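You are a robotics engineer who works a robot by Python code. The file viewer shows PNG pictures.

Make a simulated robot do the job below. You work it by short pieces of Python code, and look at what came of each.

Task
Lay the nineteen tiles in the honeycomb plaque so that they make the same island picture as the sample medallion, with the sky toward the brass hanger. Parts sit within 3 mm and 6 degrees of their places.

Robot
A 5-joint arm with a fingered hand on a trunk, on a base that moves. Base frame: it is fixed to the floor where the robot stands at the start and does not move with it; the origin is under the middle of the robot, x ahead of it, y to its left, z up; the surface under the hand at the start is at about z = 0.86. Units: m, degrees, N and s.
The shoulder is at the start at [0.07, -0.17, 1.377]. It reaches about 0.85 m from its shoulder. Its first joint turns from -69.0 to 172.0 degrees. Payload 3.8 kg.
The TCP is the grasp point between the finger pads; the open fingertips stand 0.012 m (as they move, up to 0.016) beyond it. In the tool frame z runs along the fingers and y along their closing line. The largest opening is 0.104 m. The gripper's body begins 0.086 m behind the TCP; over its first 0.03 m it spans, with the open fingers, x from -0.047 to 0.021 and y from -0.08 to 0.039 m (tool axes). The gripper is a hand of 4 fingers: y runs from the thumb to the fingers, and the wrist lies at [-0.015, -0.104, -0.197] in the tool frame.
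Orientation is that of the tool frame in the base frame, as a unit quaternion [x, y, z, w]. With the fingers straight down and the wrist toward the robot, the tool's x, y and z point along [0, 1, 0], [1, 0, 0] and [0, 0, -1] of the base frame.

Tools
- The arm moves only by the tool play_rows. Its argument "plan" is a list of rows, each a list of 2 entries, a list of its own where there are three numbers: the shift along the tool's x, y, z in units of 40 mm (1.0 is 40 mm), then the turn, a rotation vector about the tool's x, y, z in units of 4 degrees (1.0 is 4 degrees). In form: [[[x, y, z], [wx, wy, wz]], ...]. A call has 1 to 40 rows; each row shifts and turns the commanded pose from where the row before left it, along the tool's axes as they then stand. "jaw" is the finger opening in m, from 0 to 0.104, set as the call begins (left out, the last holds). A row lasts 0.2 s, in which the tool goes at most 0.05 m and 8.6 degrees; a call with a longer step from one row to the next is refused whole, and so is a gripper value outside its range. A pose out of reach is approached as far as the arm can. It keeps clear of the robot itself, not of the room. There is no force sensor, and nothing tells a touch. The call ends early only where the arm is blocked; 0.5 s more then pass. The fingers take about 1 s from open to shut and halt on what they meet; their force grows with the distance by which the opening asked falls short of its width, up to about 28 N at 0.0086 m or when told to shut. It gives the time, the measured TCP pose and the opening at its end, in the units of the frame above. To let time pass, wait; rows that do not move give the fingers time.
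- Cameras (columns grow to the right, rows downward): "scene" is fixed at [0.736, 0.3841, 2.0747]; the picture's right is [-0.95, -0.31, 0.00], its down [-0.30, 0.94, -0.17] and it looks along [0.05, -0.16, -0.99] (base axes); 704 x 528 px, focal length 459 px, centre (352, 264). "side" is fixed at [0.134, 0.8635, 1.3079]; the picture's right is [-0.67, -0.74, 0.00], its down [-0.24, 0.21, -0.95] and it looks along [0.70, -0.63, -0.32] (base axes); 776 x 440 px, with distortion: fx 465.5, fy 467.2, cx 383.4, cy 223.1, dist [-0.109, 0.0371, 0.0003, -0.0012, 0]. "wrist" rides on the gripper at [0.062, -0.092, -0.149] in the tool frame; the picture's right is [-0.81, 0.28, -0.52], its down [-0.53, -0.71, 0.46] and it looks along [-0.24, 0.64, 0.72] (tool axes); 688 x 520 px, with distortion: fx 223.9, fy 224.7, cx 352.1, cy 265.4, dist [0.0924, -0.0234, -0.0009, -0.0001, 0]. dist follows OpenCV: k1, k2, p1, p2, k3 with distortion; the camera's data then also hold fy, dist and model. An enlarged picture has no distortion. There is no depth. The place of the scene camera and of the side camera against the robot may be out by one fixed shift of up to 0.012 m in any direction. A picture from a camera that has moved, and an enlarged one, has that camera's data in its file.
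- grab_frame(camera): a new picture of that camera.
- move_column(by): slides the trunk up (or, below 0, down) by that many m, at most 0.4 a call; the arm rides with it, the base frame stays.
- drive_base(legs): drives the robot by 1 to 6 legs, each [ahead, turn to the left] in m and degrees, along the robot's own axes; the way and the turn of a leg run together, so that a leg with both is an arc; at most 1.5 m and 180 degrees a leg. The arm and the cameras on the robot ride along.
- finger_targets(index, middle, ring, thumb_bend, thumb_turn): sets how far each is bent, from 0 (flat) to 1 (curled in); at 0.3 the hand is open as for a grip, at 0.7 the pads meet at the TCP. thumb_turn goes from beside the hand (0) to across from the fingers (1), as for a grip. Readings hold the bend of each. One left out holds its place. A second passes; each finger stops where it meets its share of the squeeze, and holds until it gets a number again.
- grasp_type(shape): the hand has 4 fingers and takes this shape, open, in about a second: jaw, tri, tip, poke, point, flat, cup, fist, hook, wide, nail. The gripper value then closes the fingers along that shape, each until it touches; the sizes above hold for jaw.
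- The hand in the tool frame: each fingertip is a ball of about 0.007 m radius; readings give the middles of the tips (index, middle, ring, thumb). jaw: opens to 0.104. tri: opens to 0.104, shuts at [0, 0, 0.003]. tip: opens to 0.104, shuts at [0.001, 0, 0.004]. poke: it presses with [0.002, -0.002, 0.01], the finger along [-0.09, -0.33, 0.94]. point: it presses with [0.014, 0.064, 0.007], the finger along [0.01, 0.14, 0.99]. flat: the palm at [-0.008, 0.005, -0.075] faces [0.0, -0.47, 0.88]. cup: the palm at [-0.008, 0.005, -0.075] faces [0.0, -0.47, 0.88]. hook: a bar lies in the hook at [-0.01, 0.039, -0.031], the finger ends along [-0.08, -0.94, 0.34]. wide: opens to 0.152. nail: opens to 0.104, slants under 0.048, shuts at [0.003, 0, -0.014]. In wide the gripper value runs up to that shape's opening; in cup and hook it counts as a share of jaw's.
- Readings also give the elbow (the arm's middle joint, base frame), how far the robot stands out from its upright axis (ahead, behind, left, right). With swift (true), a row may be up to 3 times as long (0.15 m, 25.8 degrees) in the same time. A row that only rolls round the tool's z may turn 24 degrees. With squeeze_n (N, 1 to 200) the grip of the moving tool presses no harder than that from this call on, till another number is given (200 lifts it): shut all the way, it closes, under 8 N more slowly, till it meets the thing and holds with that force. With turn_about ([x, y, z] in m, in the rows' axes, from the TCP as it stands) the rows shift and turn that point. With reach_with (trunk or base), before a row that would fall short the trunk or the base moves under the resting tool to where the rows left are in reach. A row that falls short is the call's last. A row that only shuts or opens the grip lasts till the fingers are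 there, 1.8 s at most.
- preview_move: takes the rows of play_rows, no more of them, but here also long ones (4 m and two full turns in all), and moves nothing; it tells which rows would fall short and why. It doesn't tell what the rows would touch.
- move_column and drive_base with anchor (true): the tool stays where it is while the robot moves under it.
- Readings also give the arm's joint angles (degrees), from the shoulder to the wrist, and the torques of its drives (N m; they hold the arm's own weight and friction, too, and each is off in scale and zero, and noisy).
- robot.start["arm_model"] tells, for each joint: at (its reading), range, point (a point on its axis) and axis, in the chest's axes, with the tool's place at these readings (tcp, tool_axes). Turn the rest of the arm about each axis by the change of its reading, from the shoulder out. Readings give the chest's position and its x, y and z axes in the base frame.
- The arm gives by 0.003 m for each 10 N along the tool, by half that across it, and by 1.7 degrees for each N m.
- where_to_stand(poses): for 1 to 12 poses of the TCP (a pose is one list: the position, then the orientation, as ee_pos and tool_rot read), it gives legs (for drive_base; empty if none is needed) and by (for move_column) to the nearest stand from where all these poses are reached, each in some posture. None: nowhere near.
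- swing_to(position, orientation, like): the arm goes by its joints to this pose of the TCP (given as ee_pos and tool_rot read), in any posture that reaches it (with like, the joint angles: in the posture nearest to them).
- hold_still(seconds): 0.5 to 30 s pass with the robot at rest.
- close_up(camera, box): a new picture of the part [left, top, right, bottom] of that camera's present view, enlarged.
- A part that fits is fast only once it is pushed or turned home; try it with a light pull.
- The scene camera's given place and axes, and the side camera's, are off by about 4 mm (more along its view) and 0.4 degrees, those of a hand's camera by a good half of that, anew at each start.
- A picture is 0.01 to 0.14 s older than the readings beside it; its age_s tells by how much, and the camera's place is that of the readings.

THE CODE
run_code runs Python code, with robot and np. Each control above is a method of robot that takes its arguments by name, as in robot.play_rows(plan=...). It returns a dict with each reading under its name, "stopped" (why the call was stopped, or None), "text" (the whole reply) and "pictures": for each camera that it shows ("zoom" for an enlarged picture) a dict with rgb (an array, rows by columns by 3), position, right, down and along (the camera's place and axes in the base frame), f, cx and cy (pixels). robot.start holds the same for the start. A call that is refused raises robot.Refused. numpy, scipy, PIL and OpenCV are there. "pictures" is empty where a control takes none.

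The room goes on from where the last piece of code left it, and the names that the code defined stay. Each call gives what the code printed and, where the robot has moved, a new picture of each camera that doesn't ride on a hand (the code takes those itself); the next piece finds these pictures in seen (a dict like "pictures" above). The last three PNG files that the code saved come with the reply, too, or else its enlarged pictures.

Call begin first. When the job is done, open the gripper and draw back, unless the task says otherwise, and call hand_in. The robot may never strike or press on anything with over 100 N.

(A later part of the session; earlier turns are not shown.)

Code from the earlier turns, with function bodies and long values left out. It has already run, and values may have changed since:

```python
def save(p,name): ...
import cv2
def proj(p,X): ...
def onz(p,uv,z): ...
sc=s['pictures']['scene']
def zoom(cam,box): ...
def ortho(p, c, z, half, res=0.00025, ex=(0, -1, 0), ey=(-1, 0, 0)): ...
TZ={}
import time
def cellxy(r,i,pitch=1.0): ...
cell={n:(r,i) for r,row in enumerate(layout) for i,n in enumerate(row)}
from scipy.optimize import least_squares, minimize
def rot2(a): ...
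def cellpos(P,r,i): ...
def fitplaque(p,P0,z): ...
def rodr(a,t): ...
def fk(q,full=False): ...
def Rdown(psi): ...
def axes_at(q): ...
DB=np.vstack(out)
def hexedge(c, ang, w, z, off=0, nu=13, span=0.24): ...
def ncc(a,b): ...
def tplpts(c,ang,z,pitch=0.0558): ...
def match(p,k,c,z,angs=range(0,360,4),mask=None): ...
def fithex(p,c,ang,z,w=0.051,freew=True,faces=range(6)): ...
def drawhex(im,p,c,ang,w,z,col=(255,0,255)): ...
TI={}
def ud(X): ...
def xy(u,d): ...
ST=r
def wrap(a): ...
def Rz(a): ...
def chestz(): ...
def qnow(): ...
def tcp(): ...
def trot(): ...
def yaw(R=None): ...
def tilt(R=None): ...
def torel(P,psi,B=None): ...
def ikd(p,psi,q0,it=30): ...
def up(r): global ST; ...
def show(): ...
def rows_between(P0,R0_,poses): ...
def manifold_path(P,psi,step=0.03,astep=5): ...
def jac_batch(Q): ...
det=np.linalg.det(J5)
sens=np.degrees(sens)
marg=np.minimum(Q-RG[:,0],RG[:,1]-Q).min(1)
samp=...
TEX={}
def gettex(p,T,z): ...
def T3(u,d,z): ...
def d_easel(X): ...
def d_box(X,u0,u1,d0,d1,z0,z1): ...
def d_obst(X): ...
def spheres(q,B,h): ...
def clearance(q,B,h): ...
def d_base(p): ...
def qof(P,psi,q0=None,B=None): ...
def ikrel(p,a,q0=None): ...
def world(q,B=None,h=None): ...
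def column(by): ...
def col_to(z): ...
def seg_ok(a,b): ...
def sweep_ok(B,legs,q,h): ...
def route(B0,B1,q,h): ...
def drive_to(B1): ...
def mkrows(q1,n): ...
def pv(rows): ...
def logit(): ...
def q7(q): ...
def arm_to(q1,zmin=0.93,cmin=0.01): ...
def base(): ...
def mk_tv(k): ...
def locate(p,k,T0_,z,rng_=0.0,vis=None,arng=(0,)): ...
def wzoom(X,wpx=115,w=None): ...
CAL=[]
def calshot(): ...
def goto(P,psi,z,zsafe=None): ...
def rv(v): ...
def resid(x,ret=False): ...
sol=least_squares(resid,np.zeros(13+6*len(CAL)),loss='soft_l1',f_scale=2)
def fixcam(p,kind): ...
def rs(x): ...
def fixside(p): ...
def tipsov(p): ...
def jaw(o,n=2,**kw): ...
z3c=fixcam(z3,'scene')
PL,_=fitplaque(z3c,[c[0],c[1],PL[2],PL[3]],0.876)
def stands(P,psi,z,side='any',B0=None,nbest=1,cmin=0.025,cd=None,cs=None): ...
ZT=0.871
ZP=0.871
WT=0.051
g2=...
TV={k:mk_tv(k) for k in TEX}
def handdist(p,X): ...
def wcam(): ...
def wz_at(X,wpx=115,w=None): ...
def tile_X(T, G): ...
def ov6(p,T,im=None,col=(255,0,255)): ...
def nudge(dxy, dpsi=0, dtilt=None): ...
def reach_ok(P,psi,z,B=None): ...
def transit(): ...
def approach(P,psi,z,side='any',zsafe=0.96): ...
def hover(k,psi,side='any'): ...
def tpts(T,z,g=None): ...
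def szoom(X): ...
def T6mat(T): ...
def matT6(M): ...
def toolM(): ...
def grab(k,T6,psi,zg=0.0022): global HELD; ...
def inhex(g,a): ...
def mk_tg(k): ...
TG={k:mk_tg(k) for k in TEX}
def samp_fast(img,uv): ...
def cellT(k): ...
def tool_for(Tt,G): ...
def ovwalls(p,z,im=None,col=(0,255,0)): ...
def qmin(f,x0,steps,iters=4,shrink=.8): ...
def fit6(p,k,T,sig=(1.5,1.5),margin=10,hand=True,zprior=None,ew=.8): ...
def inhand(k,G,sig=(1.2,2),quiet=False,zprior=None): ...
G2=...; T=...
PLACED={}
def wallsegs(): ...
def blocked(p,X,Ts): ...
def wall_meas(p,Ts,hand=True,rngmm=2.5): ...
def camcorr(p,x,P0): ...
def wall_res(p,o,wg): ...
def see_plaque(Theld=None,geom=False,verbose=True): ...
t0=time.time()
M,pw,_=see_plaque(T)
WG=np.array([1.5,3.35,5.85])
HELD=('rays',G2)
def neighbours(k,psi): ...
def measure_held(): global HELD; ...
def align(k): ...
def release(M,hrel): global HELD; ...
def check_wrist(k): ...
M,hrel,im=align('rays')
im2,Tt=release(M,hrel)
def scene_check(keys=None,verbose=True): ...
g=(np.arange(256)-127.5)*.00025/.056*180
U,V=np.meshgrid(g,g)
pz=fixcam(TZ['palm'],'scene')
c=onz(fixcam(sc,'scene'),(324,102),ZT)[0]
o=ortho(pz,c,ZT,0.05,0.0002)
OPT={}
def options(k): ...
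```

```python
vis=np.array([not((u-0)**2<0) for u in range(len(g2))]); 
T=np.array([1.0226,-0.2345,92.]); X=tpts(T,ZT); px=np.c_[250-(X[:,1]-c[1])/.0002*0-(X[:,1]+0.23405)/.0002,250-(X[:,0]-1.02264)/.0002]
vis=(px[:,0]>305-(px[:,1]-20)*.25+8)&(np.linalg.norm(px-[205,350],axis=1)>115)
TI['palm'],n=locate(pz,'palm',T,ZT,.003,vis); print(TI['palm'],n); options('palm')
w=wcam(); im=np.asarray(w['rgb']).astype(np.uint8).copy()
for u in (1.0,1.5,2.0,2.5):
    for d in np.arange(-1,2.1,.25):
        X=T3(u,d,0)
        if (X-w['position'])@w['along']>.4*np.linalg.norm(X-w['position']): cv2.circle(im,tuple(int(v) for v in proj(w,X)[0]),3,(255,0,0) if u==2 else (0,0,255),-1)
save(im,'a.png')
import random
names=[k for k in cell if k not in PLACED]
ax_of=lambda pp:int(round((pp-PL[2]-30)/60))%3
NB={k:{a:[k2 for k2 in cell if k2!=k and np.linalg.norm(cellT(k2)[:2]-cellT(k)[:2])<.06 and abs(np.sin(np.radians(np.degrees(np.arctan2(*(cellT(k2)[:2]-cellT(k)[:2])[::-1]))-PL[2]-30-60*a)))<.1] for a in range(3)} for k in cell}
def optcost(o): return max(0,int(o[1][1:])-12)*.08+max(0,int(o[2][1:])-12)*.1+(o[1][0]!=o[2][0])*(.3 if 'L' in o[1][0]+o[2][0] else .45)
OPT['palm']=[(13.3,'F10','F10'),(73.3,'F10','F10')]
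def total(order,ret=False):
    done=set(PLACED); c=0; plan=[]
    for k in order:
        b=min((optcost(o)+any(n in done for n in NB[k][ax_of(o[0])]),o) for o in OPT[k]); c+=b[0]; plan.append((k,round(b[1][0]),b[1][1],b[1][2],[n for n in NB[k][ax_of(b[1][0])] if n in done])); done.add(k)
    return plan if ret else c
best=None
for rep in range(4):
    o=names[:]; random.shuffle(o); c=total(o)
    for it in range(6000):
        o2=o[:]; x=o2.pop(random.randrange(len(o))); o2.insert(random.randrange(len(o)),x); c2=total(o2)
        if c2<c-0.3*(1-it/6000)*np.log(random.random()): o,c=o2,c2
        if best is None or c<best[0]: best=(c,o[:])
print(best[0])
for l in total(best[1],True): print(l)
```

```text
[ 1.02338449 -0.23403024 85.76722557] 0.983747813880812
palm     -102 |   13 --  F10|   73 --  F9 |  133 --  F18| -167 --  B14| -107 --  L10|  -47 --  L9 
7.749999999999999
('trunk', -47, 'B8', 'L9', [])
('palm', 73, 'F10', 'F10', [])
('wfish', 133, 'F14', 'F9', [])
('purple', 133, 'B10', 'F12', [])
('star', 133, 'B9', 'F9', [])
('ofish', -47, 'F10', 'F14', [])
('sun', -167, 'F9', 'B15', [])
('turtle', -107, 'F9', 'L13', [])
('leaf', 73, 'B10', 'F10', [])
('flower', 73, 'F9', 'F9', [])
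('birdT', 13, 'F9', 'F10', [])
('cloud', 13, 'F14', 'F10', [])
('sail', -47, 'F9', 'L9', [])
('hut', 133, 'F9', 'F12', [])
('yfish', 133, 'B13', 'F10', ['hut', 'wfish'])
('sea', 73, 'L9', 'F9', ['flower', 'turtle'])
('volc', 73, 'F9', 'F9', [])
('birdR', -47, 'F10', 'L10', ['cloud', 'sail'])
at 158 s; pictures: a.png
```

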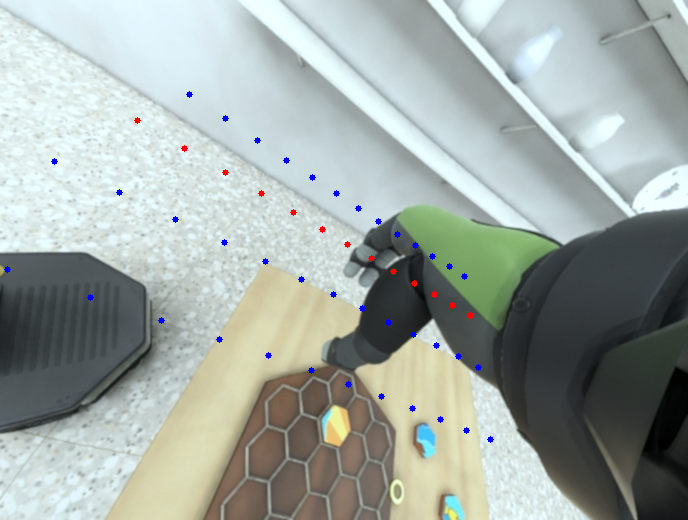

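```python
PLAN={l[0]:wrap(PL[2]+30+60*round((l[1]-PL[2]-30)/60)) for l in total(best[1],True)}
DROP={'yfish','sea','birdR'}
BEFORE={k:[n for n in NB[k][ax_of(PLAN[k])]] for k in PLAN if k not in DROP}
def ready(): return [k for k in PLAN if k not in PLACED and not any(k in v and a not in PLACED for a,v in BEFORE.items())]
print(BEFORE,ready())
def d_obst(X): return np.minimum.reduce([d_easel(X),d_box(X,-3,.27,.67,1.3,0,2.2),d_box(X,-3,-.30,0,.7,0,.91),d_box(X,-3,-.5,0,.7,0,1.12),d_box(X,1.9,3,-3,4,0,3)])
_stands=stands
def stands(P,psi,z,side='any',B0=None,nbest=1,**kw):
    o=_stands(P,psi,z,side,B0,nbest=nbest,**kw)
    if o and ud(o[0][1])[0]>1.5: o=[a for a in _stands(P,psi,z,side,B0,nbest=200,**kw) if ud(a[1])[0]<1.5][:nbest]
    return o
def refind(k):
    p=szoom(np.r_[TI[k][:2],ZT]); T,n=locate(p,k,TI[k],ZT,.003)
    if n>.93: TI[k]=T
    return n
def hover(k,psi,side='any'):
    if abs(ST['opening']-.066)>.004: jaw(0.066)
    approach(TI[k],psi,0.915,side)
    p=wz_at(np.r_[TI[k][:2],ZT]); vis=handdist(p,tpts(TI[k],ZT))>30
    T,n=locate(p,k,TI[k],ZT,0.006,vis)
    if n<.85: save(wcam(),'a.png'); raise RuntimeError(('tile not where expected',k,n))
    T6,n,fr=fit6(p,k,np.r_[T,ZT,0,0],sig=(1.5,.3),margin=24)
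    print(k,'hover: tile-map',((T6[:4]-np.r_[TI[k],ZT])*[1000,1000,1,1000]).round(1),'ncc %.3f vis %.2f'%(n,fr),'tool err',((T6[:2]-tcp()[:2])*1000).round(1),'tilt',tilt().round(1))
    return p,T6,n
SQ=6
def grab(k,T6,psi,zg=0.0025):
    global HELD
    z0=tcp()[2]; dpsi=wrap(psi-yaw()); d=T6[:2]+rot2(psi)@[.001,0]-tcp()[:2]; dzn=0
    if np.linalg.norm(d)>0.0012 or abs(dpsi)>1: dzn=nudge(d,dpsi)
    zt=0.5*(T6[3]+ZT)
    column(zt+zg-0.5*(z0+dzn+tcp()[2]))
    G=np.linalg.inv(toolM())@T6mat(T6); print('  low',tcp(),'tile in tool',(G[:3,3]*1000).round(1))
    jaw(0.0,3,squeeze_n=SQ); assert .043<ST['opening']<.053,ST['opening']
    column(0.012); column(0.03)
    G,p,T,n=inhand(k,G,zprior=.0025); HELD=(k,G)
    assert n>.6,'not in hand'
    return ov6(p,T)
def pick(k,pp,side='any'):
    refind(k); psi=pp-wrap(PL[2]-TI[k][2]); p,T6,n=hover(k,psi,side)
    return grab(k,T6,pp-wrap(PL[2]-T6[2]))
def plaque_moved():
    p=fixcam(zoom('scene',[220,290,370,430]),'scene'); g=np.asarray(p['rgb']).astype(float)
    P1,_=fitplaque(p,PL,.876); return ((P1-PL)*[1000,1000,1,1000]).round(1)
def place(side='any'):
    k,G=HELD; P,psi=tool_for(cellT(k),G); approach(P,psi,0.909,side)
    M,hrel,im=align(k); im2,Tt=release(M,hrel); return np.hstack([im,im2])
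t0=time.time()
im0=pick('wfish',PLAN['wfish'],'front'); im=place('front'); save(np.hstack([im0,im]),'a.png'); transit(); scene_check(); print(time.time()-t0)
```

```text
{'trunk': ['palm'], 'palm': ['sun'], 'wfish': ['yfish'], 'purple': ['volc', 'turtle'], 'star': ['sea'], 'ofish': ['turtle'], 'sun': ['leaf', 'sail'], 'turtle': ['sea', 'yfish'], 'leaf': ['birdT'], 'flower': ['sea'], 'birdT': ['birdR'], 'cloud': ['volc'], 'sail': ['birdR', 'sea'], 'hut': ['yfish'], 'volc': ['birdR']} ['trunk', 'wfish', 'purple', 'star', 'ofish', 'flower', 'cloud', 'hut']
drove; err [-1.  1.] 0.1
wfish hover: tile-map [-0.2 -0.3  0.  -2.4] ncc 0.931 vis 0.66 tool err [-0.8 -1.4] tilt [-0.4 -0.1]
  low [0.8389 0.22   0.8723] tile in tool [ 1.2 -1.6  3.7]
  in hand: xyz [ 1.5 -1.6  2.3] rel yaw -149.8 tilt [-0.5  0.2] ncc 0.927 vis 0.68 open 0.0469
drove; err [-3.  8.] -0.1
  neighbours [False, False]
  err [-1.9  1.2  0.5] tcp above floor 36.1 bottom 21.3 tilt [ 2.9 -1.8] G [ 3.2 -0.3  2.8] ncc 0.92 corr [-0.2  0.1 -3.1]
  err [-0.3 -0.9 -0.3] tcp above floor 23.2 bottom 9.3 tilt [ 2.1 -0.4] G [ 3.2 -1.1  1.9] ncc 0.92 corr [-0.7 -0.2 -3.7]
  err [-0.8 -0.1 -1.3] tcp above floor 26.4 bottom 11.3 tilt [ 1.3 -0.9] G [2.8 1.2 3.1] ncc 0.92 corr [-0.8 -0.9 -2.8]
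  err [ 0.9 -0.8  0.5] tcp above floor 25.3 bottom 10.9 tilt [ 0.1 -0.3] G [ 3.5 -0.9  2.4] ncc 0.92 corr [-0.7  0.5 -2.9]
  err [-0.4  1.2  1.2] tcp above floor 25.4 bottom 10.1 tilt [0.8 0.3] G [2.4 0.7 3.3] ncc 0.92 corr [-0.8 -1.  -2.2]
  err [ 0.2 -0.9 -0.1] tcp above floor 23.2 bottom 8.9 tilt [0.7 0.3] G [ 2.4 -0.8  2.3] ncc 0.92 corr [-0.4 -0.1 -2.1]
Traceback (most recent call last):
  File "code37", line 49, in <module>
    im0=pick('wfish',PLAN['wfish'],'front'); im=place('front'); save(np.hstack([im0,im]),'a.png'); transit(); scene_check(); print(time.time()-t0)
                                                ~~~~~^^^^^^^^^
  File "code37", line 47, in place
    M,hrel,im=align(k); im2,Tt=release(M,hrel); return np.hstack([im,im2])
              ~~~~~^^^
  File "code34", line 30, in align
    raise RuntimeError('not aligned')
RuntimeError: not aligned
at 198 s; pictures: scene, side, 497_zoom.png, 498_zoom.png, 499_zoom.png
```

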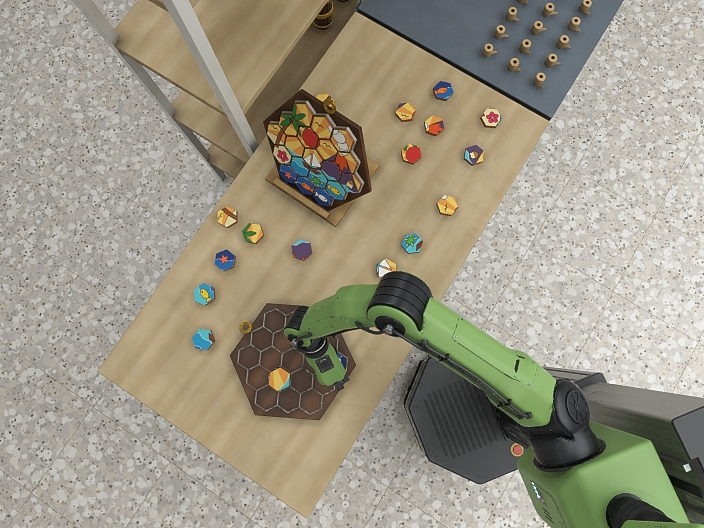

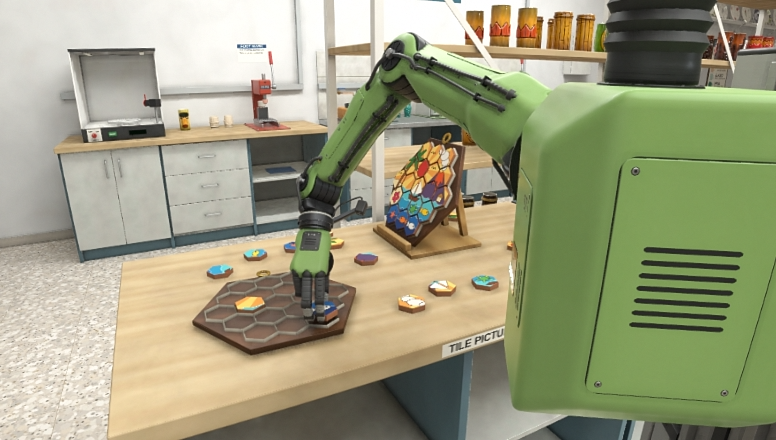

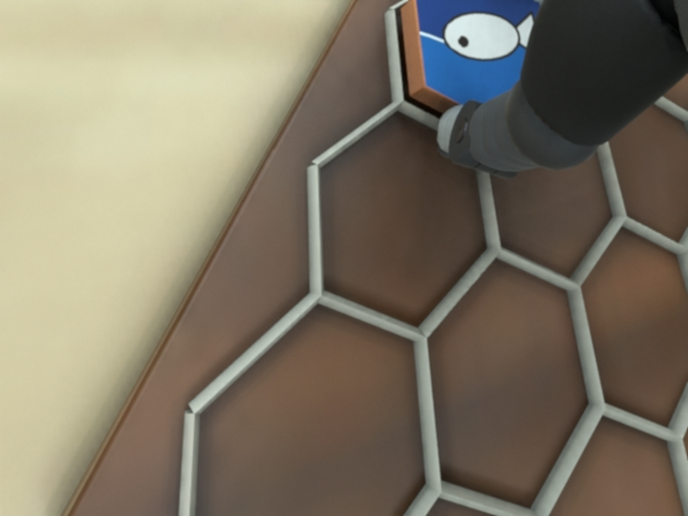

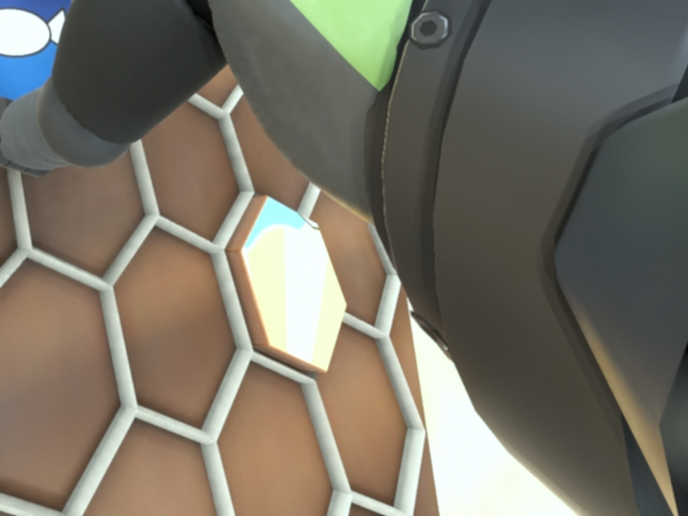

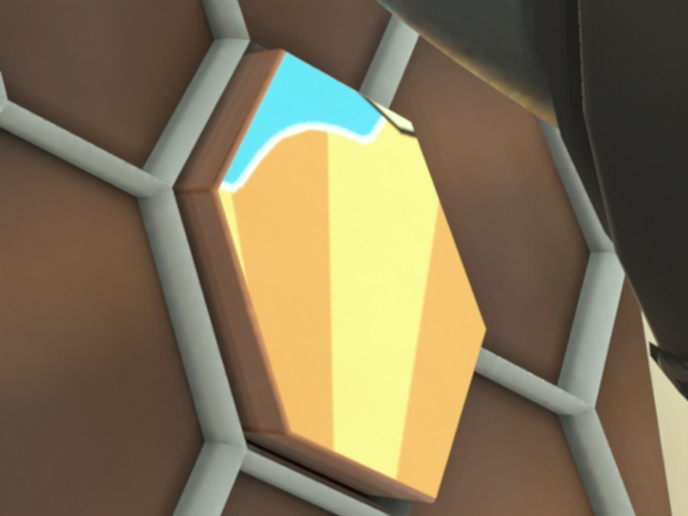

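```python
ZP=0.8735
PLn,_=fitplaque(z3c,PL,ZP+.0045); print((PLn-PL)*[1000,1000,1,1000]); PL=PLn; PL[3]=0.056
scene_check()
ims=[]
for i in range(5):
    e,M,Tt,im=measure_held(); print('    ',ST['time_s'],ST['fingertips'],(M[:3,3]*1000).round(1)); ims.append(im[60:500,100:560])
    if i<2: up(robot.hold_still(seconds=1))
    elif i<4: up(robot.play_rows(plan=[[[0,0,0],[0,0,0]]]*2))
save(np.hstack(ims[::2]),'a.png')
```

```text
[-0.23973549 -0.14360239 -0.00103733 -0.07476077]
  scene rays [0.2 0.5 0.4] 0.995
  err [-0.2  0.1 -1.3] tcp above floor 25.1 bottom 10.2 tilt [ 1.4 -0.5] G [ 2.6 -0.2  2.8] ncc 0.92 corr [-1.1 -0.5 -0.1]
     198.0 [[0.0082, 0.0293, 0.0042], [-0.0088, 0.0305, 0.004], [-0.0259, -0.0037, -0.0657], [0.0006, -0.032, 0.0039]] [766.7 452.4 898.6]
  err [ 0.4  0.2 -0.1] tcp above floor 25.2 bottom 10.7 tilt [ 1.1 -0.4] G [ 2.1 -0.4  2.5] ncc 0.92 corr [-1.  -0.5 -0.1]
     199.0 [[0.0082, 0.0293, 0.0042], [-0.0088, 0.0305, 0.004], [-0.0259, -0.0037, -0.0657], [-0.0013, -0.0319, 0.0027]] [766.9 452.4 898.7]
  err [ 0.4 -0.2 -0.4] tcp above floor 25.1 bottom 10.6 tilt [ 1.1 -0.5] G [ 2.3 -0.6  2.5] ncc 0.92 corr [-1.  -0.5 -0.2]
     200.0 [[0.0082, 0.0293, 0.0042], [-0.0088, 0.0305, 0.004], [-0.0259, -0.0037, -0.0657], [-0.0003, -0.0331, 0.0025]] [766.9 452.4 898.6]
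  err [ 0.3 -0.2 -0.6] tcp above floor 25.1 bottom 10.6 tilt [ 1.1 -0.4] G [ 2.4 -0.6  2.6] ncc 0.92 corr [-1.  -0.5 -0.2]
     200.5 [[0.0082, 0.0293, 0.0042], [-0.0088, 0.0305, 0.004], [-0.0259, -0.0037, -0.0657], [-0.0003, -0.0331, 0.0025]] [766.9 452.4 898.6]
  err [-0.1 -0.3 -1.8] tcp above floor 25.1 bottom 10.3 tilt [ 1.3 -0.5] G [ 2.9 -0.4  2.8] ncc 0.92 corr [-1.  -0.5 -0.2]
     201.0 [[0.0082, 0.0293, 0.0042], [-0.0088, 0.0305, 0.004], [-0.0259, -0.0037, -0.0657], [0.0004, -0.0328, 0.0029]] [766.9 452.4 898.6]
at 201 s; pictures: scene, side, a.png
```

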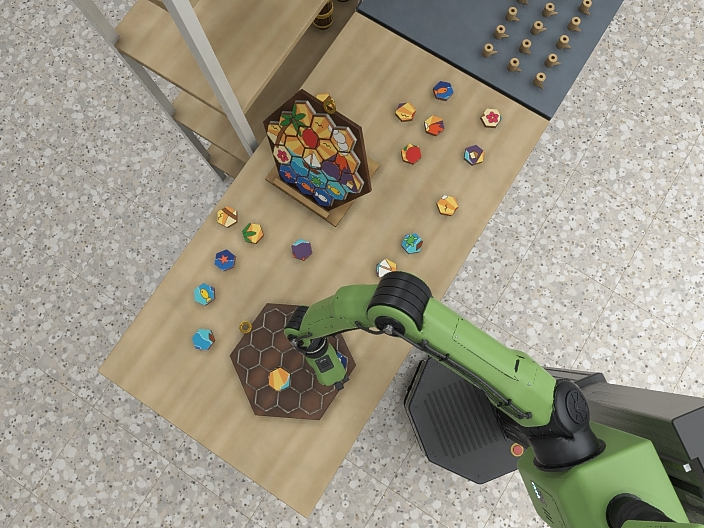

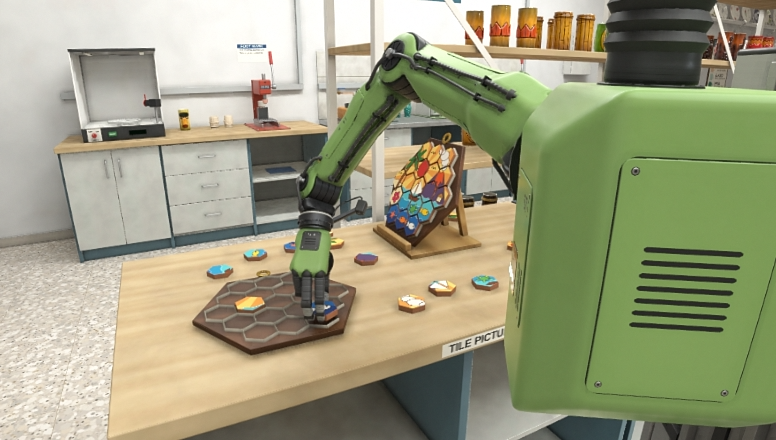

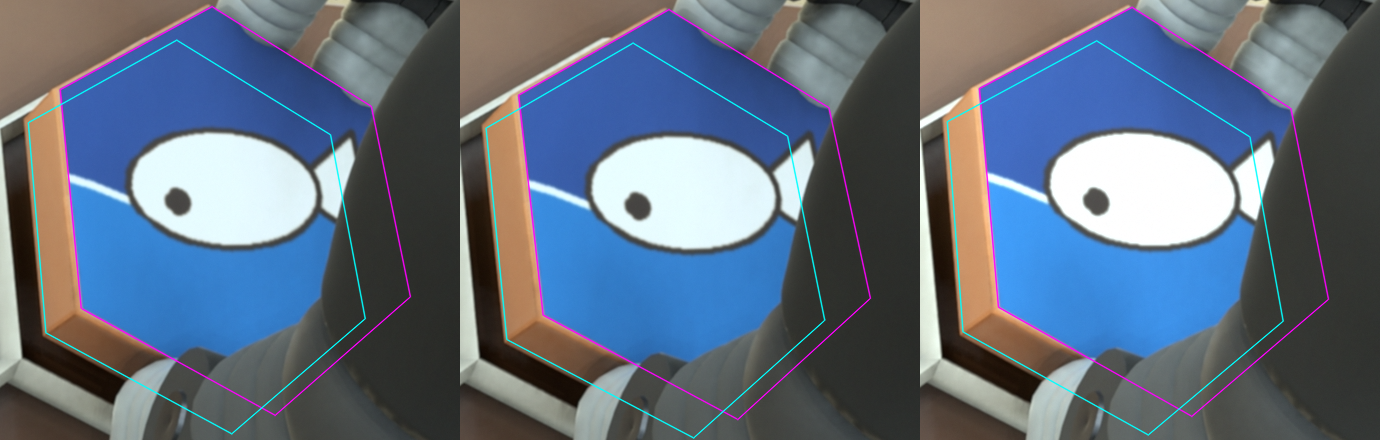

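```python
def align(k):
    nb=neighbours(k,yaw()); hrel=0.0252 if any(nb) else 0.0175
    hhov=max(hrel+.003,0.0245); print('  neighbours',nb)
    for it in range(7):
        e,M,Tt,im=measure_held(); h=M[2,3]-ZP
        good_=np.linalg.norm(e[:2])<(.0007 if it<3 else .0011) and abs(e[2])<(1.4 if it<3 else 2)
        if good_ and h<hhov+.003: return M,hrel,im
        dzn=0
        if not good_:
            gn=1 if it==0 else .7; da=-e[2]*gn
            r_=Tt[:2]-M[:2,3]; d=-e[:2]*gn-(rot2(da)@r_-r_)
            if h<hhov-.0015: column(hhov-h); h=hhov
            dzn=nudge(d,da)
        if abs(h+dzn-hhov)>.002: column(hhov-(h+dzn))
        up(robot.hold_still(seconds=.5))
    raise RuntimeError('not aligned')
def grab(k,T6,psi,zg=0.0025):
    global HELD
    z0=tcp()[2]; dpsi=wrap(psi-yaw()); d=T6[:2]+rot2(psi)@[.0005,0]-tcp()[:2]; dzn=0
    if np.linalg.norm(d)>0.0012 or abs(dpsi)>1: dzn=nudge(d,dpsi)
    column(ZT+zg-0.5*(z0+dzn+tcp()[2]))
    G=np.linalg.inv(toolM())@T6mat(T6); print('  low',tcp(),'tile in tool',(G[:3,3]*1000).round(1))
    jaw(0.0,3,squeeze_n=SQ); assert .043<ST['opening']<.053,ST['opening']
    column(0.012); column(0.03)
    G,p,T,n=inhand(k,G,zprior=.0025); HELD=(k,G)
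    assert n>.6,'not in hand'
    return ov6(p,T)
def hover(k,psi,side='any'):
    if abs(ST['opening']-.066)>.004: jaw(0.066)
    approach(TI[k],psi,0.915,side)
    return look_tile(k)
def look_tile(k):
    p=wz_at(np.r_[TI[k][:2],ZT]); vis=handdist(p,tpts(TI[k],ZT))>30
    T,n=locate(p,k,TI[k],ZT,0.006,vis)
    if n<.85: save(wcam(),'a.png'); raise RuntimeError(('tile not where expected',k,n))
    T6,n,fr=fit6(p,k,np.r_[T,ZT,0,0],sig=(.4,.3),margin=24)
    print(k,'hover: tile-map',((T6[:4]-np.r_[TI[k],ZT])*[1000,1000,1,1000]).round(1),'ncc %.3f vis %.2f'%(n,fr),'tool err',((T6[:2]-tcp()[:2])*1000).round(1),'tilt',tilt().round(1))
    return p,T6,n
M,hrel,im=align('wfish'); im2,Tt=release(M,hrel); save(np.hstack([im,im2]),'a.png'); transit(); scene_check(); print(ready())
```

```text
neighbours [False, False]
  err [-0.1 -0.2 -1.8] tcp above floor 25.1 bottom 10.3 tilt [ 1.3 -0.5] G [ 2.9 -0.4  2.8] ncc 0.92 corr [-1.  -0.5 -0.2]
  err [-0.5  0.7  1.3] tcp above floor 27.6 bottom 11.3 tilt [ 1.4 -0.4] G [ 4.9 -0.3  4.2] ncc 0.92 corr [-0.5 -0.   0.4]
  err [-0.2 -0.1  0.3] tcp above floor 22.9 bottom 8.7 tilt [ 0.8 -0.6] G [4.6 1.1 2.3] ncc 0.92 corr [-0.4  0.3 -0.1]
  down [0.769  0.4535 0.8933] dtorque [-0.2  0.4  0.   0.6  0.  -0.   0. ]
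  wfish laid: off [ 0.3  1.1 -0.3 -2.2] tilt [1.  0.2] ncc 0.93
  scene rays [0.2 0.5 0.4] 0.996
  scene wfish [ 11.1  15.3 -21.6] 0.493
['trunk', 'purple', 'star', 'ofish', 'flower', 'cloud', 'hut']
at 212 s; pictures: scene, side, a.png
```

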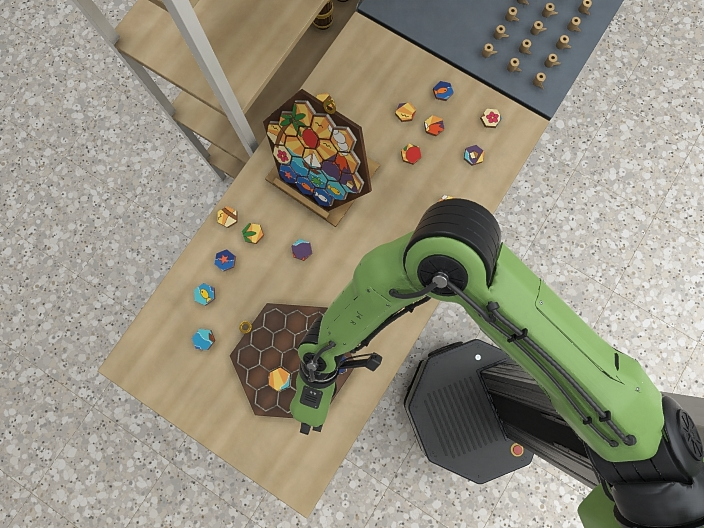

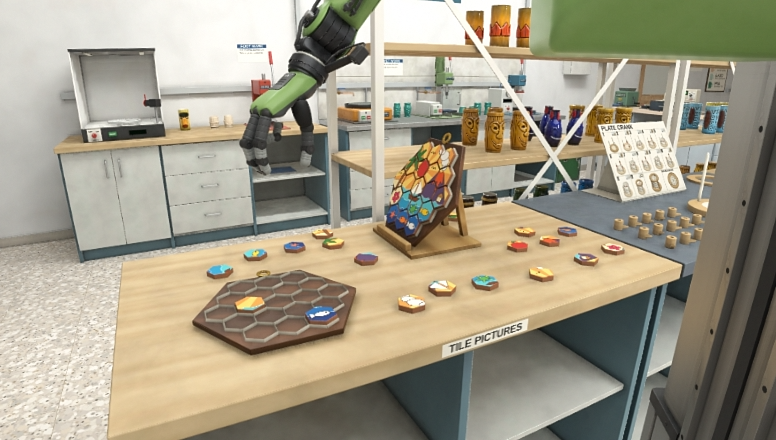

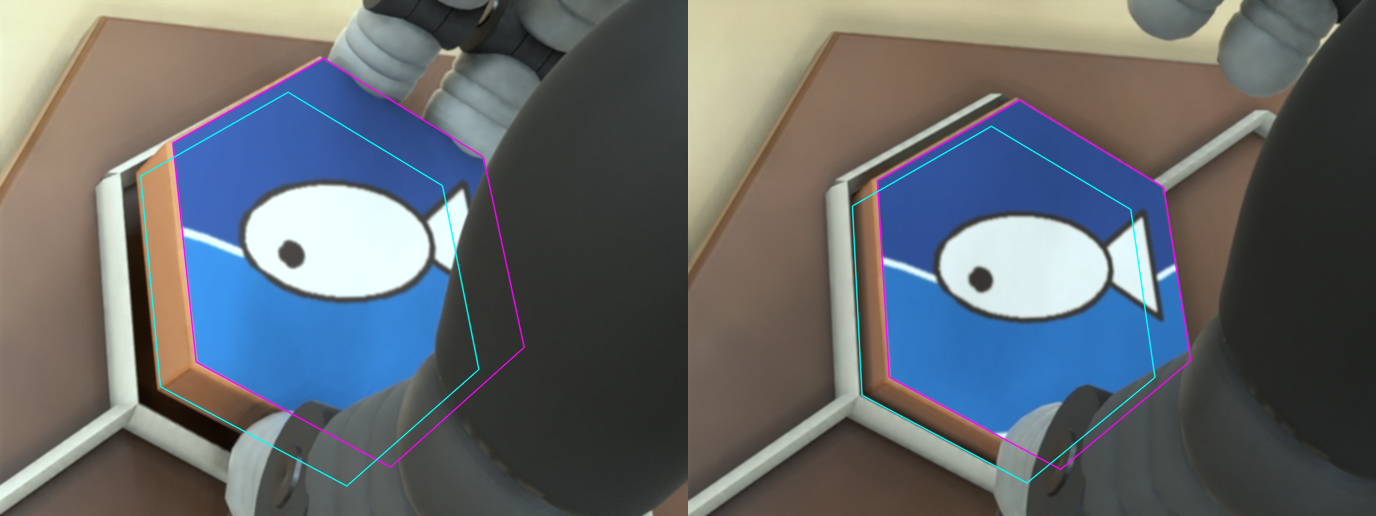

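```python
EC=hexedge((0,0),90,0.0506,0,0,25,.25); fit6.__defaults__=((1.5,1.5),10,True,None,.5)
k='flower'; pp=PLAN[k]; refind(k); p,T6,n=hover(k,pp-wrap(PL[2]-TI[k][2]),'front')
def down_to_tile(T6,psi,zg=.0025):
    z0=tcp()[2]; dpsi=wrap(psi-yaw()); d=T6[:2]+rot2(psi)@[.0005,0]-tcp()[:2]; dzn=0
    if np.linalg.norm(d)>0.0012 or abs(dpsi)>1: dzn=nudge(d,dpsi)
    column(ZT+zg-0.5*(z0+dzn+tcp()[2]))
    G=np.linalg.inv(toolM())@T6mat(T6); print('  low',tcp(),'tile in tool',(G[:3,3]*1000).round(1)); return G
G=down_to_tile(T6,pp-wrap(PL[2]-T6[2]))
jaw(0.045,5,squeeze_n=200); print(ST['opening'],ST['fingertips'])
G,p,T,n=inhand(k,G,zprior=.0025)
column(0.008)
for i in range(3):
    G,p,T,n=inhand(k,G,zprior=.0025); print('     ',ST['fingertips'][3]); up(robot.hold_still(seconds=2))
column(0.01)
for d in ([.003,0],[-.003,.003],[0,-.003]):
    nudge(np.array(d),1.); G,p,T,n=inhand(k,G,zprior=.0025); print('     ',ST['fingertips'][3])
HELD=(k,G); save(ov6(p,T),'a.png')
```

```text
drove; err [-0.  5.] 0.1
flower hover: tile-map [0.4 0.1 0.2 0.4] ncc 0.914 vis 0.68 tool err [-0.9 -0.2] tilt [-0.2 -0.1]
  low [ 0.5552 -0.3301  0.8743] tile in tool [0.3 0.6 2.9]
0.0472 [[0.0085, 0.032, 0.0041], [-0.0083, 0.0329, 0.0037], [-0.0249, -0.0052, -0.0652], [0.0, -0.0308, 0.0033]]
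  in hand: xyz [-0.1 -1.1  1.2] rel yaw -89.3 tilt [0.3 0.3] ncc 0.895 vis 0.61 open 0.0472
  in hand: xyz [ 0.4 -0.3  1.4] rel yaw -89.3 tilt [0.7 0.6] ncc 0.894 vis 0.61 open 0.0472
      [0.0, -0.0308, 0.0033]
  in hand: xyz [ 0.4 -0.5  1.5] rel yaw -89.8 tilt [1.2 0.2] ncc 0.895 vis 0.62 open 0.0463
      [0.0, -0.0308, 0.0033]
  in hand: xyz [ 0.3 -0.6  1.7] rel yaw -89.7 tilt [ 0.1 -0.5] ncc 0.895 vis 0.62 open 0.0469
      [0.0, -0.0308, 0.0033]
  in hand: xyz [ 0.1 -1.4  2.5] rel yaw -89.7 tilt [-0.7 -0.8] ncc 0.895 vis 0.61 open 0.0478
      [0.0015, -0.0314, 0.0034]
  in hand: xyz [ 0.6 -1.6  1.1] rel yaw -89.6 tilt [-0.7 -0.9] ncc 0.897 vis 0.61 open 0.0478
      [0.0015, -0.0314, 0.0034]
  in hand: xyz [ 0.4 -0.6  1.2] rel yaw -89.6 tilt [-0.5 -1. ] ncc 0.896 vis 0.62 open 0.0478
      [0.0015, -0.0314, 0.0034]
at 238 s; pictures: scene, side, a.png
```

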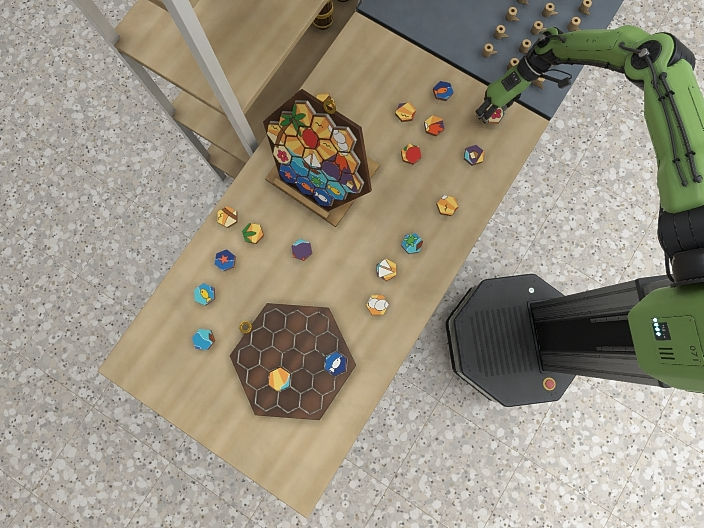

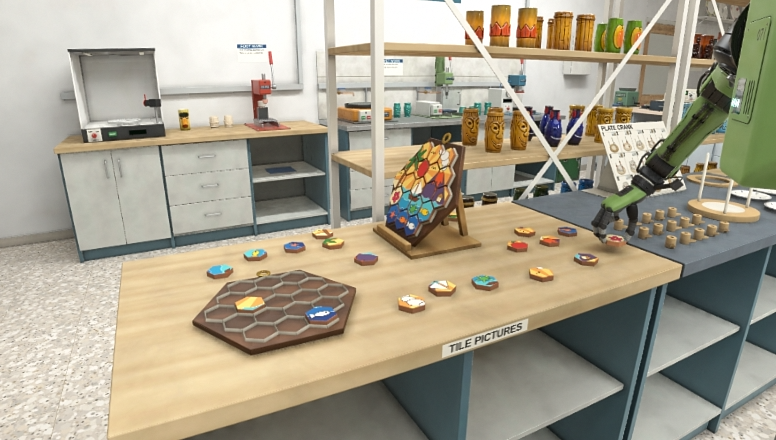

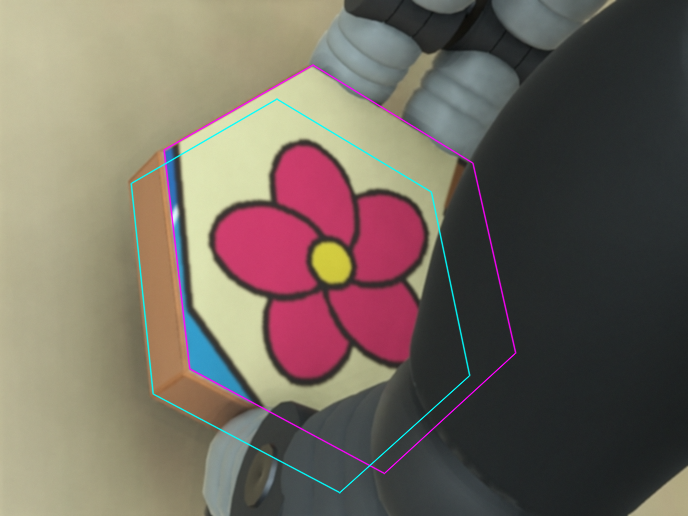

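```python
ms=np.array([c['R'].T@(c['cam']['position']-c['P']) for c in CAL]); print((ms*1000).round(1)[:18].tolist())
MPOS=np.median(ms,0); MAX={a:np.median([c['R'].T@c['cam'][a] for c in CAL],0) for a in('right','down','along')}
A_=np.c_[MAX['right'],MAX['down'],MAX['along']]; U_,_,V_=np.linalg.svd(A_); A_=rv(sol.x[7:10])@U_@V_; MPOS=MPOS+sol.x[10:13]*.001
_fixcam=fixcam
def fixcam(p,kind):
    if kind=='scene': return _fixcam(p,kind)
    p=dict(p); R=trot(); p['position']=tcp()+R@MPOS; B_=R@A_
    p['right'],p['down'],p['along']=B_.T; return p
def grab(k,T6,psi,zg=0.0025):
    global HELD
    G=down_to_tile(T6,psi,zg)
    jaw(0.045,5,squeeze_n=200)
    column(0.012); column(0.03)
    G,p,T,n=inhand(k,G,zprior=.0025); HELD=(k,G)
    assert n>.6,'not in hand'
    return ov6(p,T)
scene_check()
im=place('front'); save(im,'a.png'); transit(); print(ready())
```

```text
[[61.5, -93.0, -148.6], [64.0, -93.4, -147.4], [61.1, -94.0, -148.6], [62.6, -93.1, -147.9], [62.0, -92.9, -146.6], [61.3, -93.4, -147.1], [62.6, -92.8, -146.6], [63.4, -92.5, -147.5], [61.2, -93.2, -148.9], [64.8, -91.9, -148.2], [61.8, -93.6, -149.9], [60.3, -93.9, -146.1], [63.6, -91.8, -148.3], [62.8, -94.5, -148.7], [62.1, -92.1, -148.2], [59.7, -92.8, -146.9], [60.8, -91.5, -148.4], [61.6, -93.3, -148.8]]
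  scene rays [0.1 0.5 0.4] 0.996
  scene wfish [ 1.1 -0.1 -0.1] 0.994
drove; err [4. 3.] 0.1
  neighbours [False, False]
  err [-0.8  0.6 -0.1] tcp above floor 35.5 bottom 22.4 tilt [-0.4  0. ] G [ 0.8 -0.5  1.1] ncc 0.88 corr [-1.  -0.6  0.4]
  err [-0.4 -0.8  0. ] tcp above floor 24.6 bottom 10.6 tilt [-0.  -0.4] G [0.4 0.1 2. ] ncc 0.90 corr [-1.2 -0.2 -0.5]
  err [ 0.4 -0.  -0. ] tcp above floor 25.3 bottom 11.5 tilt [-0.3 -0.5] G [0.5 0.  1.9] ncc 0.90 corr [-0.9 -1.4 -0.2]
  down [0.8524 0.571  0.8916] dtorque [-0.6  0.3 -0.2 -0.1  0.1 -0.  -0.1]
  flower laid: off [-0.7 -0.4  0.1  0.9] tilt [-0.1  0.9] ncc 0.90
['trunk', 'purple', 'star', 'ofish', 'cloud', 'hut']
at 265 s; pictures: scene, side, a.png
```

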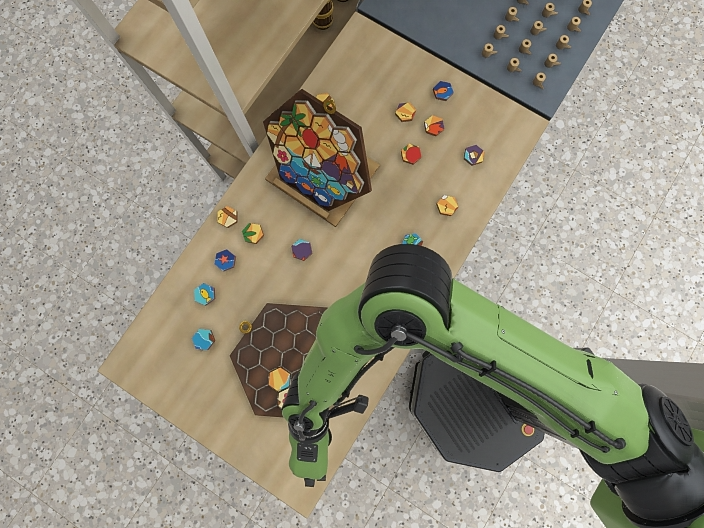

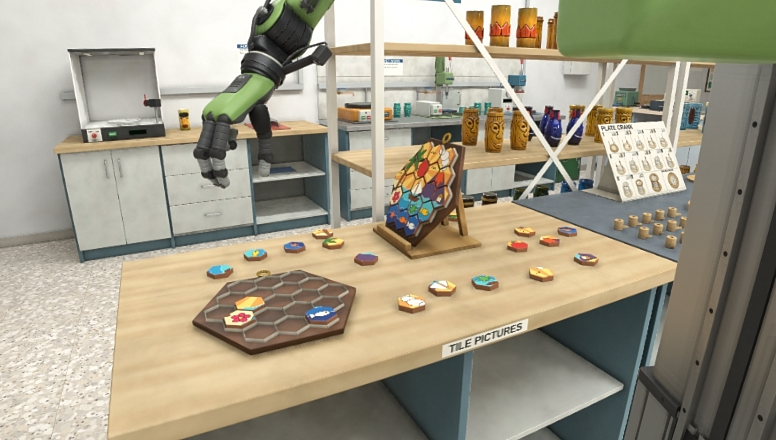

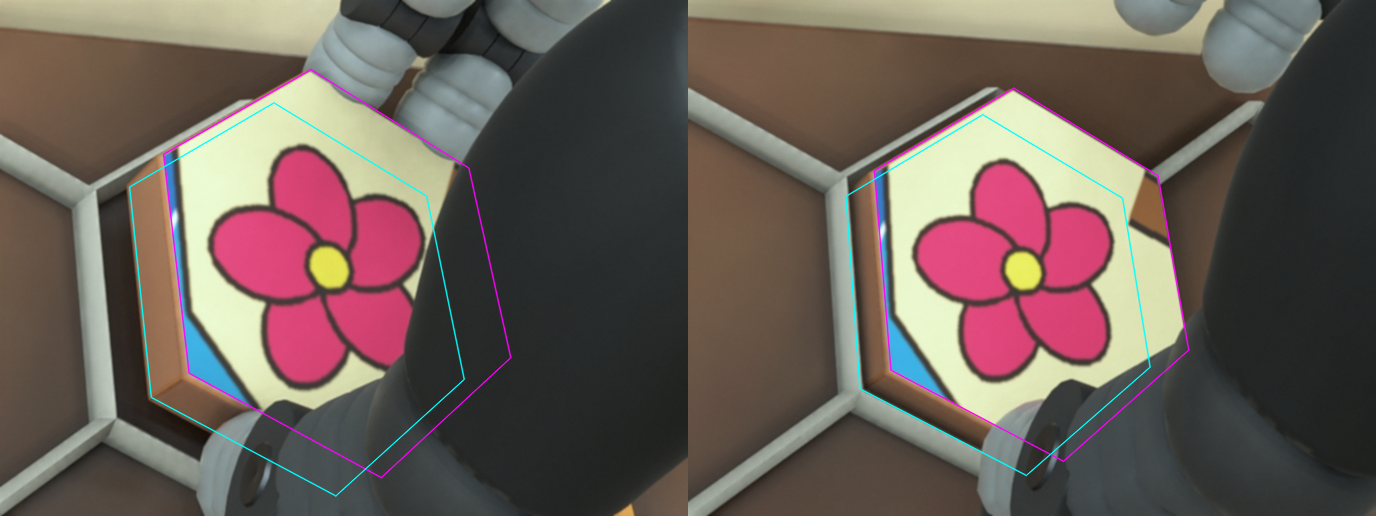

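```python
def do(k,ps='any',qs='any'):
    print('==',k,round(PLAN[k]))
    im0=pick(k,PLAN[k],ps)
    bad=[(a,round(v[1],2)) for a,v in scene_check(verbose=False).items() if v[1]<.93]
    if bad: print('  not seen from above:',bad)
    im=place(qs); transit()
    return cv2.resize(np.hstack([im0,im]),None,fx=.5,fy=.5,interpolation=cv2.INTER_AREA)
t0=time.time()
ims=[do('cloud','front','front')]; save(np.vstack(ims),'a.png')
ims.append(do('hut','front','front')); save(np.vstack(ims),'a.png'); print(ready(),time.time()-t0)
```

```text
== cloud 13
drove; err [ -4. -10.] -0.3
stand marginal
cloud hover: tile-map [1.6 0.5 0.  0.4] ncc 0.925 vis 0.62 tool err [1.5 0.7] tilt [ 0.1 -0.1]
  low [0.709  0.2753 0.8734] tile in tool [ 0.5 -0.9  2. ]
  in hand: xyz [-0.1 -0.6  0.6] rel yaw -30.3 tilt [-1.3 -0.8] ncc 0.925 vis 0.59 open 0.0475
drove; err [ 1. -7.] 0.3
  neighbours [False, False]
  err [-0.1 -0.8 -0.2] tcp above floor 36.0 bottom 23.8 tilt [0.5 1. ] G [-0.3 -1.2  0.1] ncc 0.92 corr [-0.2 -0.9  0.6]
  err [-1.4 -0.7  0.3] tcp above floor 24.3 bottom 12.3 tilt [-1.8  0.7] G [-0.3 -1.3 -0. ] ncc 0.92 corr [-0.1 -1.2 -1. ]
  err [-0.3 -0.4 -0.7] tcp above floor 23.9 bottom 11.4 tilt [-1.1  0.2] G [-0.1 -1.5  0.5] ncc 0.92 corr [-0.1 -1.5 -0.7]
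  down [0.953  0.3972 0.8904] dtorque [ 0.4 -0.4 -0.2 -0.4  0.   0.   0. ]
  cloud laid: off [0.  0.6 0.4 0.5] tilt [0.1 0.3] ncc 0.92
== hut 133
drove; err [-1. -4.] 0.2
hut hover: tile-map [ 1.1  1.1 -0.1  0.8] ncc 0.928 vis 0.67 tool err [0.1 0.5] tilt [ 0.2 -0.2]
  low [ 0.5744 -0.2074  0.8722] tile in tool [ 0.8 -0.5  0.5]
  in hand: xyz [ 1.1 -0.7  1.1] rel yaw -150.9 tilt [ 0.6 -0. ] ncc 0.911 vis 0.61 open 0.0475
drove; err [-0. -1.] -0.1
  neighbours [False, False]
  err [-1.8 -0.9  0.4] tcp above floor 35.4 bottom 22.9 tilt [ 0.2 -1.1] G [ 1.1 -1.   0.5] ncc 0.92 corr [-2.3 -1.  -0.6]
  err [0.1 0.1 0.4] tcp above floor 24.9 bottom 12.0 tilt [ 0.4 -0.9] G [ 0.9 -0.7  0.9] ncc 0.92 corr [-2.1  0.  -0.7]
  down [0.8443 0.3714 0.8913] dtorque [ 0.5 -0.5 -0.1  0.2  0.  -0.1 -0. ]
  hut laid: off [ 0.1 -0.   0.3  0.8] tilt [-0.6  0.3] ncc 0.92
['trunk', 'purple', 'star', 'ofish'] 184.86244535446167
at 364 s; pictures: scene, side, a.png
```

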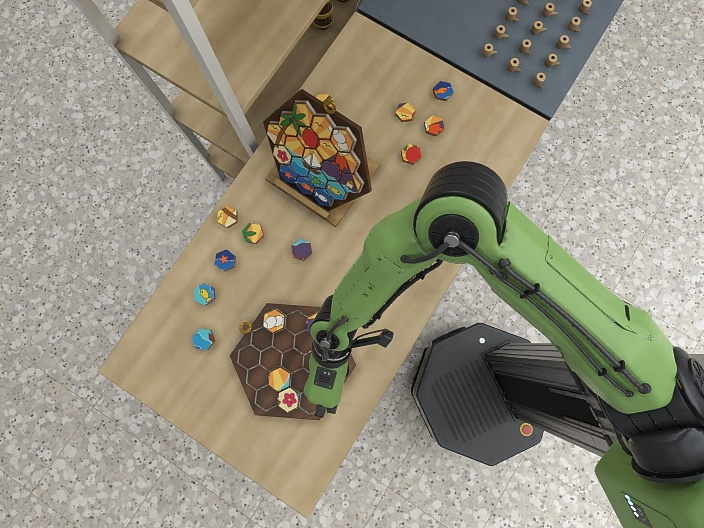

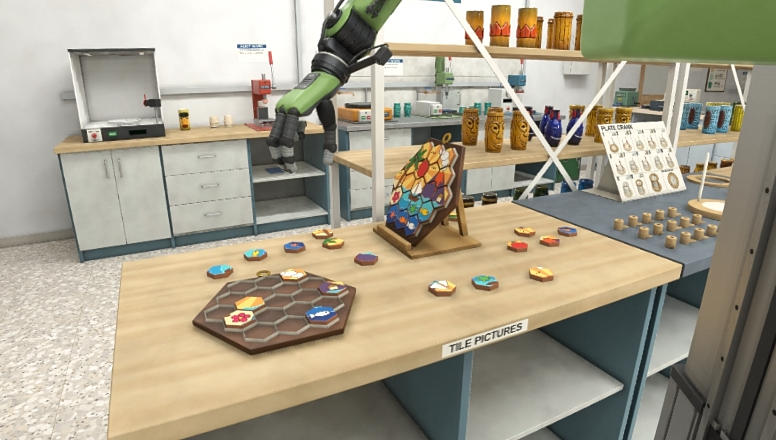

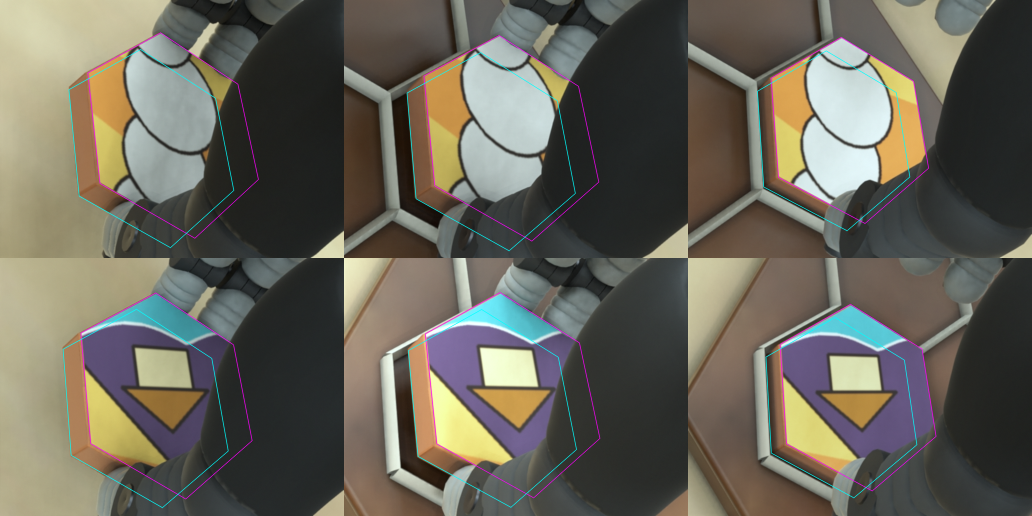

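```python
grab.__defaults__=(0.0032,)
ims=[do('ofish','front','any')]; save(np.vstack(ims),'a.png'); show(); print(ud(base()))
# stands for the palm tile, from all sampled postures
P=TI['palm'][:2]; res=[]
far=np.where((np.hypot(DB[:,0],DB[:,1])>0.84)&(marg>4)&(DB[:,2]<-0.05))[0]; print(len(far))
for psi in (TI['palm'][2]+30-60*j for j in range(4)):
    cd=DB[far]; hd=psi-cd[:,3]; c_,s_=np.cos(np.radians(hd)),np.sin(np.radians(hd))
    pos=np.c_[P[0]-(c_*cd[:,0]-s_*cd[:,1]),P[1]-(s_*cd[:,0]+c_*cd[:,1])]; db=d_base(pos)*np.sign(-ud(pos)[:,1])
    print('psi',round(psi),'best gap',db.max().round(3))
    for lim in (.29,.31,.33):
        ii=np.where(db>lim)[0]
        for i in ii[np.argsort(sens[far][ii])][:3]:
            B=np.r_[pos[i],wrap(hd[i])]; print('   ',lim,db[i].round(3),'u',ud(pos[i])[0].round(2),'hd',B[2].round(),cd[i].round(2),'sens',sens[far][i].round(),'det',np.sign(det[far][i]),'clr',clearance(cd[i,4:9],B,.873-cd[i,2]).round(3))
```

```text
== ofish -47
drove; err [-0. -6.] 0.4
ofish hover: tile-map [ 0.8  1.4  0.1 -0.4] ncc 0.880 vis 0.65 tool err [0.9 0.3] tilt [ 0.1 -0.2]
  low [ 0.7064 -0.3697  0.8752] tile in tool [-1.8  0.1  4.6]
  in hand: xyz [-1.3  0.2  2.8] rel yaw 30.2 tilt [-0.1  0.1] ncc 0.882 vis 0.58 open 0.0478
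Traceback (most recent call last):
  File "code42", line 7, in do
    im=place(qs); transit()
  File "code37", line 46, in place
    k,G=HELD; P,psi=tool_for(cellT(k),G); approach(P,psi,0.909,side)
                                          ~~~~~~~~^^^^^^^^^^^^^^^^^^
  File "code25", line 79, in approach
    transit(); drive_to(o[0][1])
               ~~~~~~~~^^^^^^^^^
  File "code15", line 80, in drive_to
    B1=np.array(B1,float); rt=route(base(),B1,qnow(),chestz()); assert rt,'no route'
                                                                       ^^
AssertionError: no route
at 390 s; pictures: scene, side, 824_zoom.png, 825_zoom.png, 826_zoom.png
```

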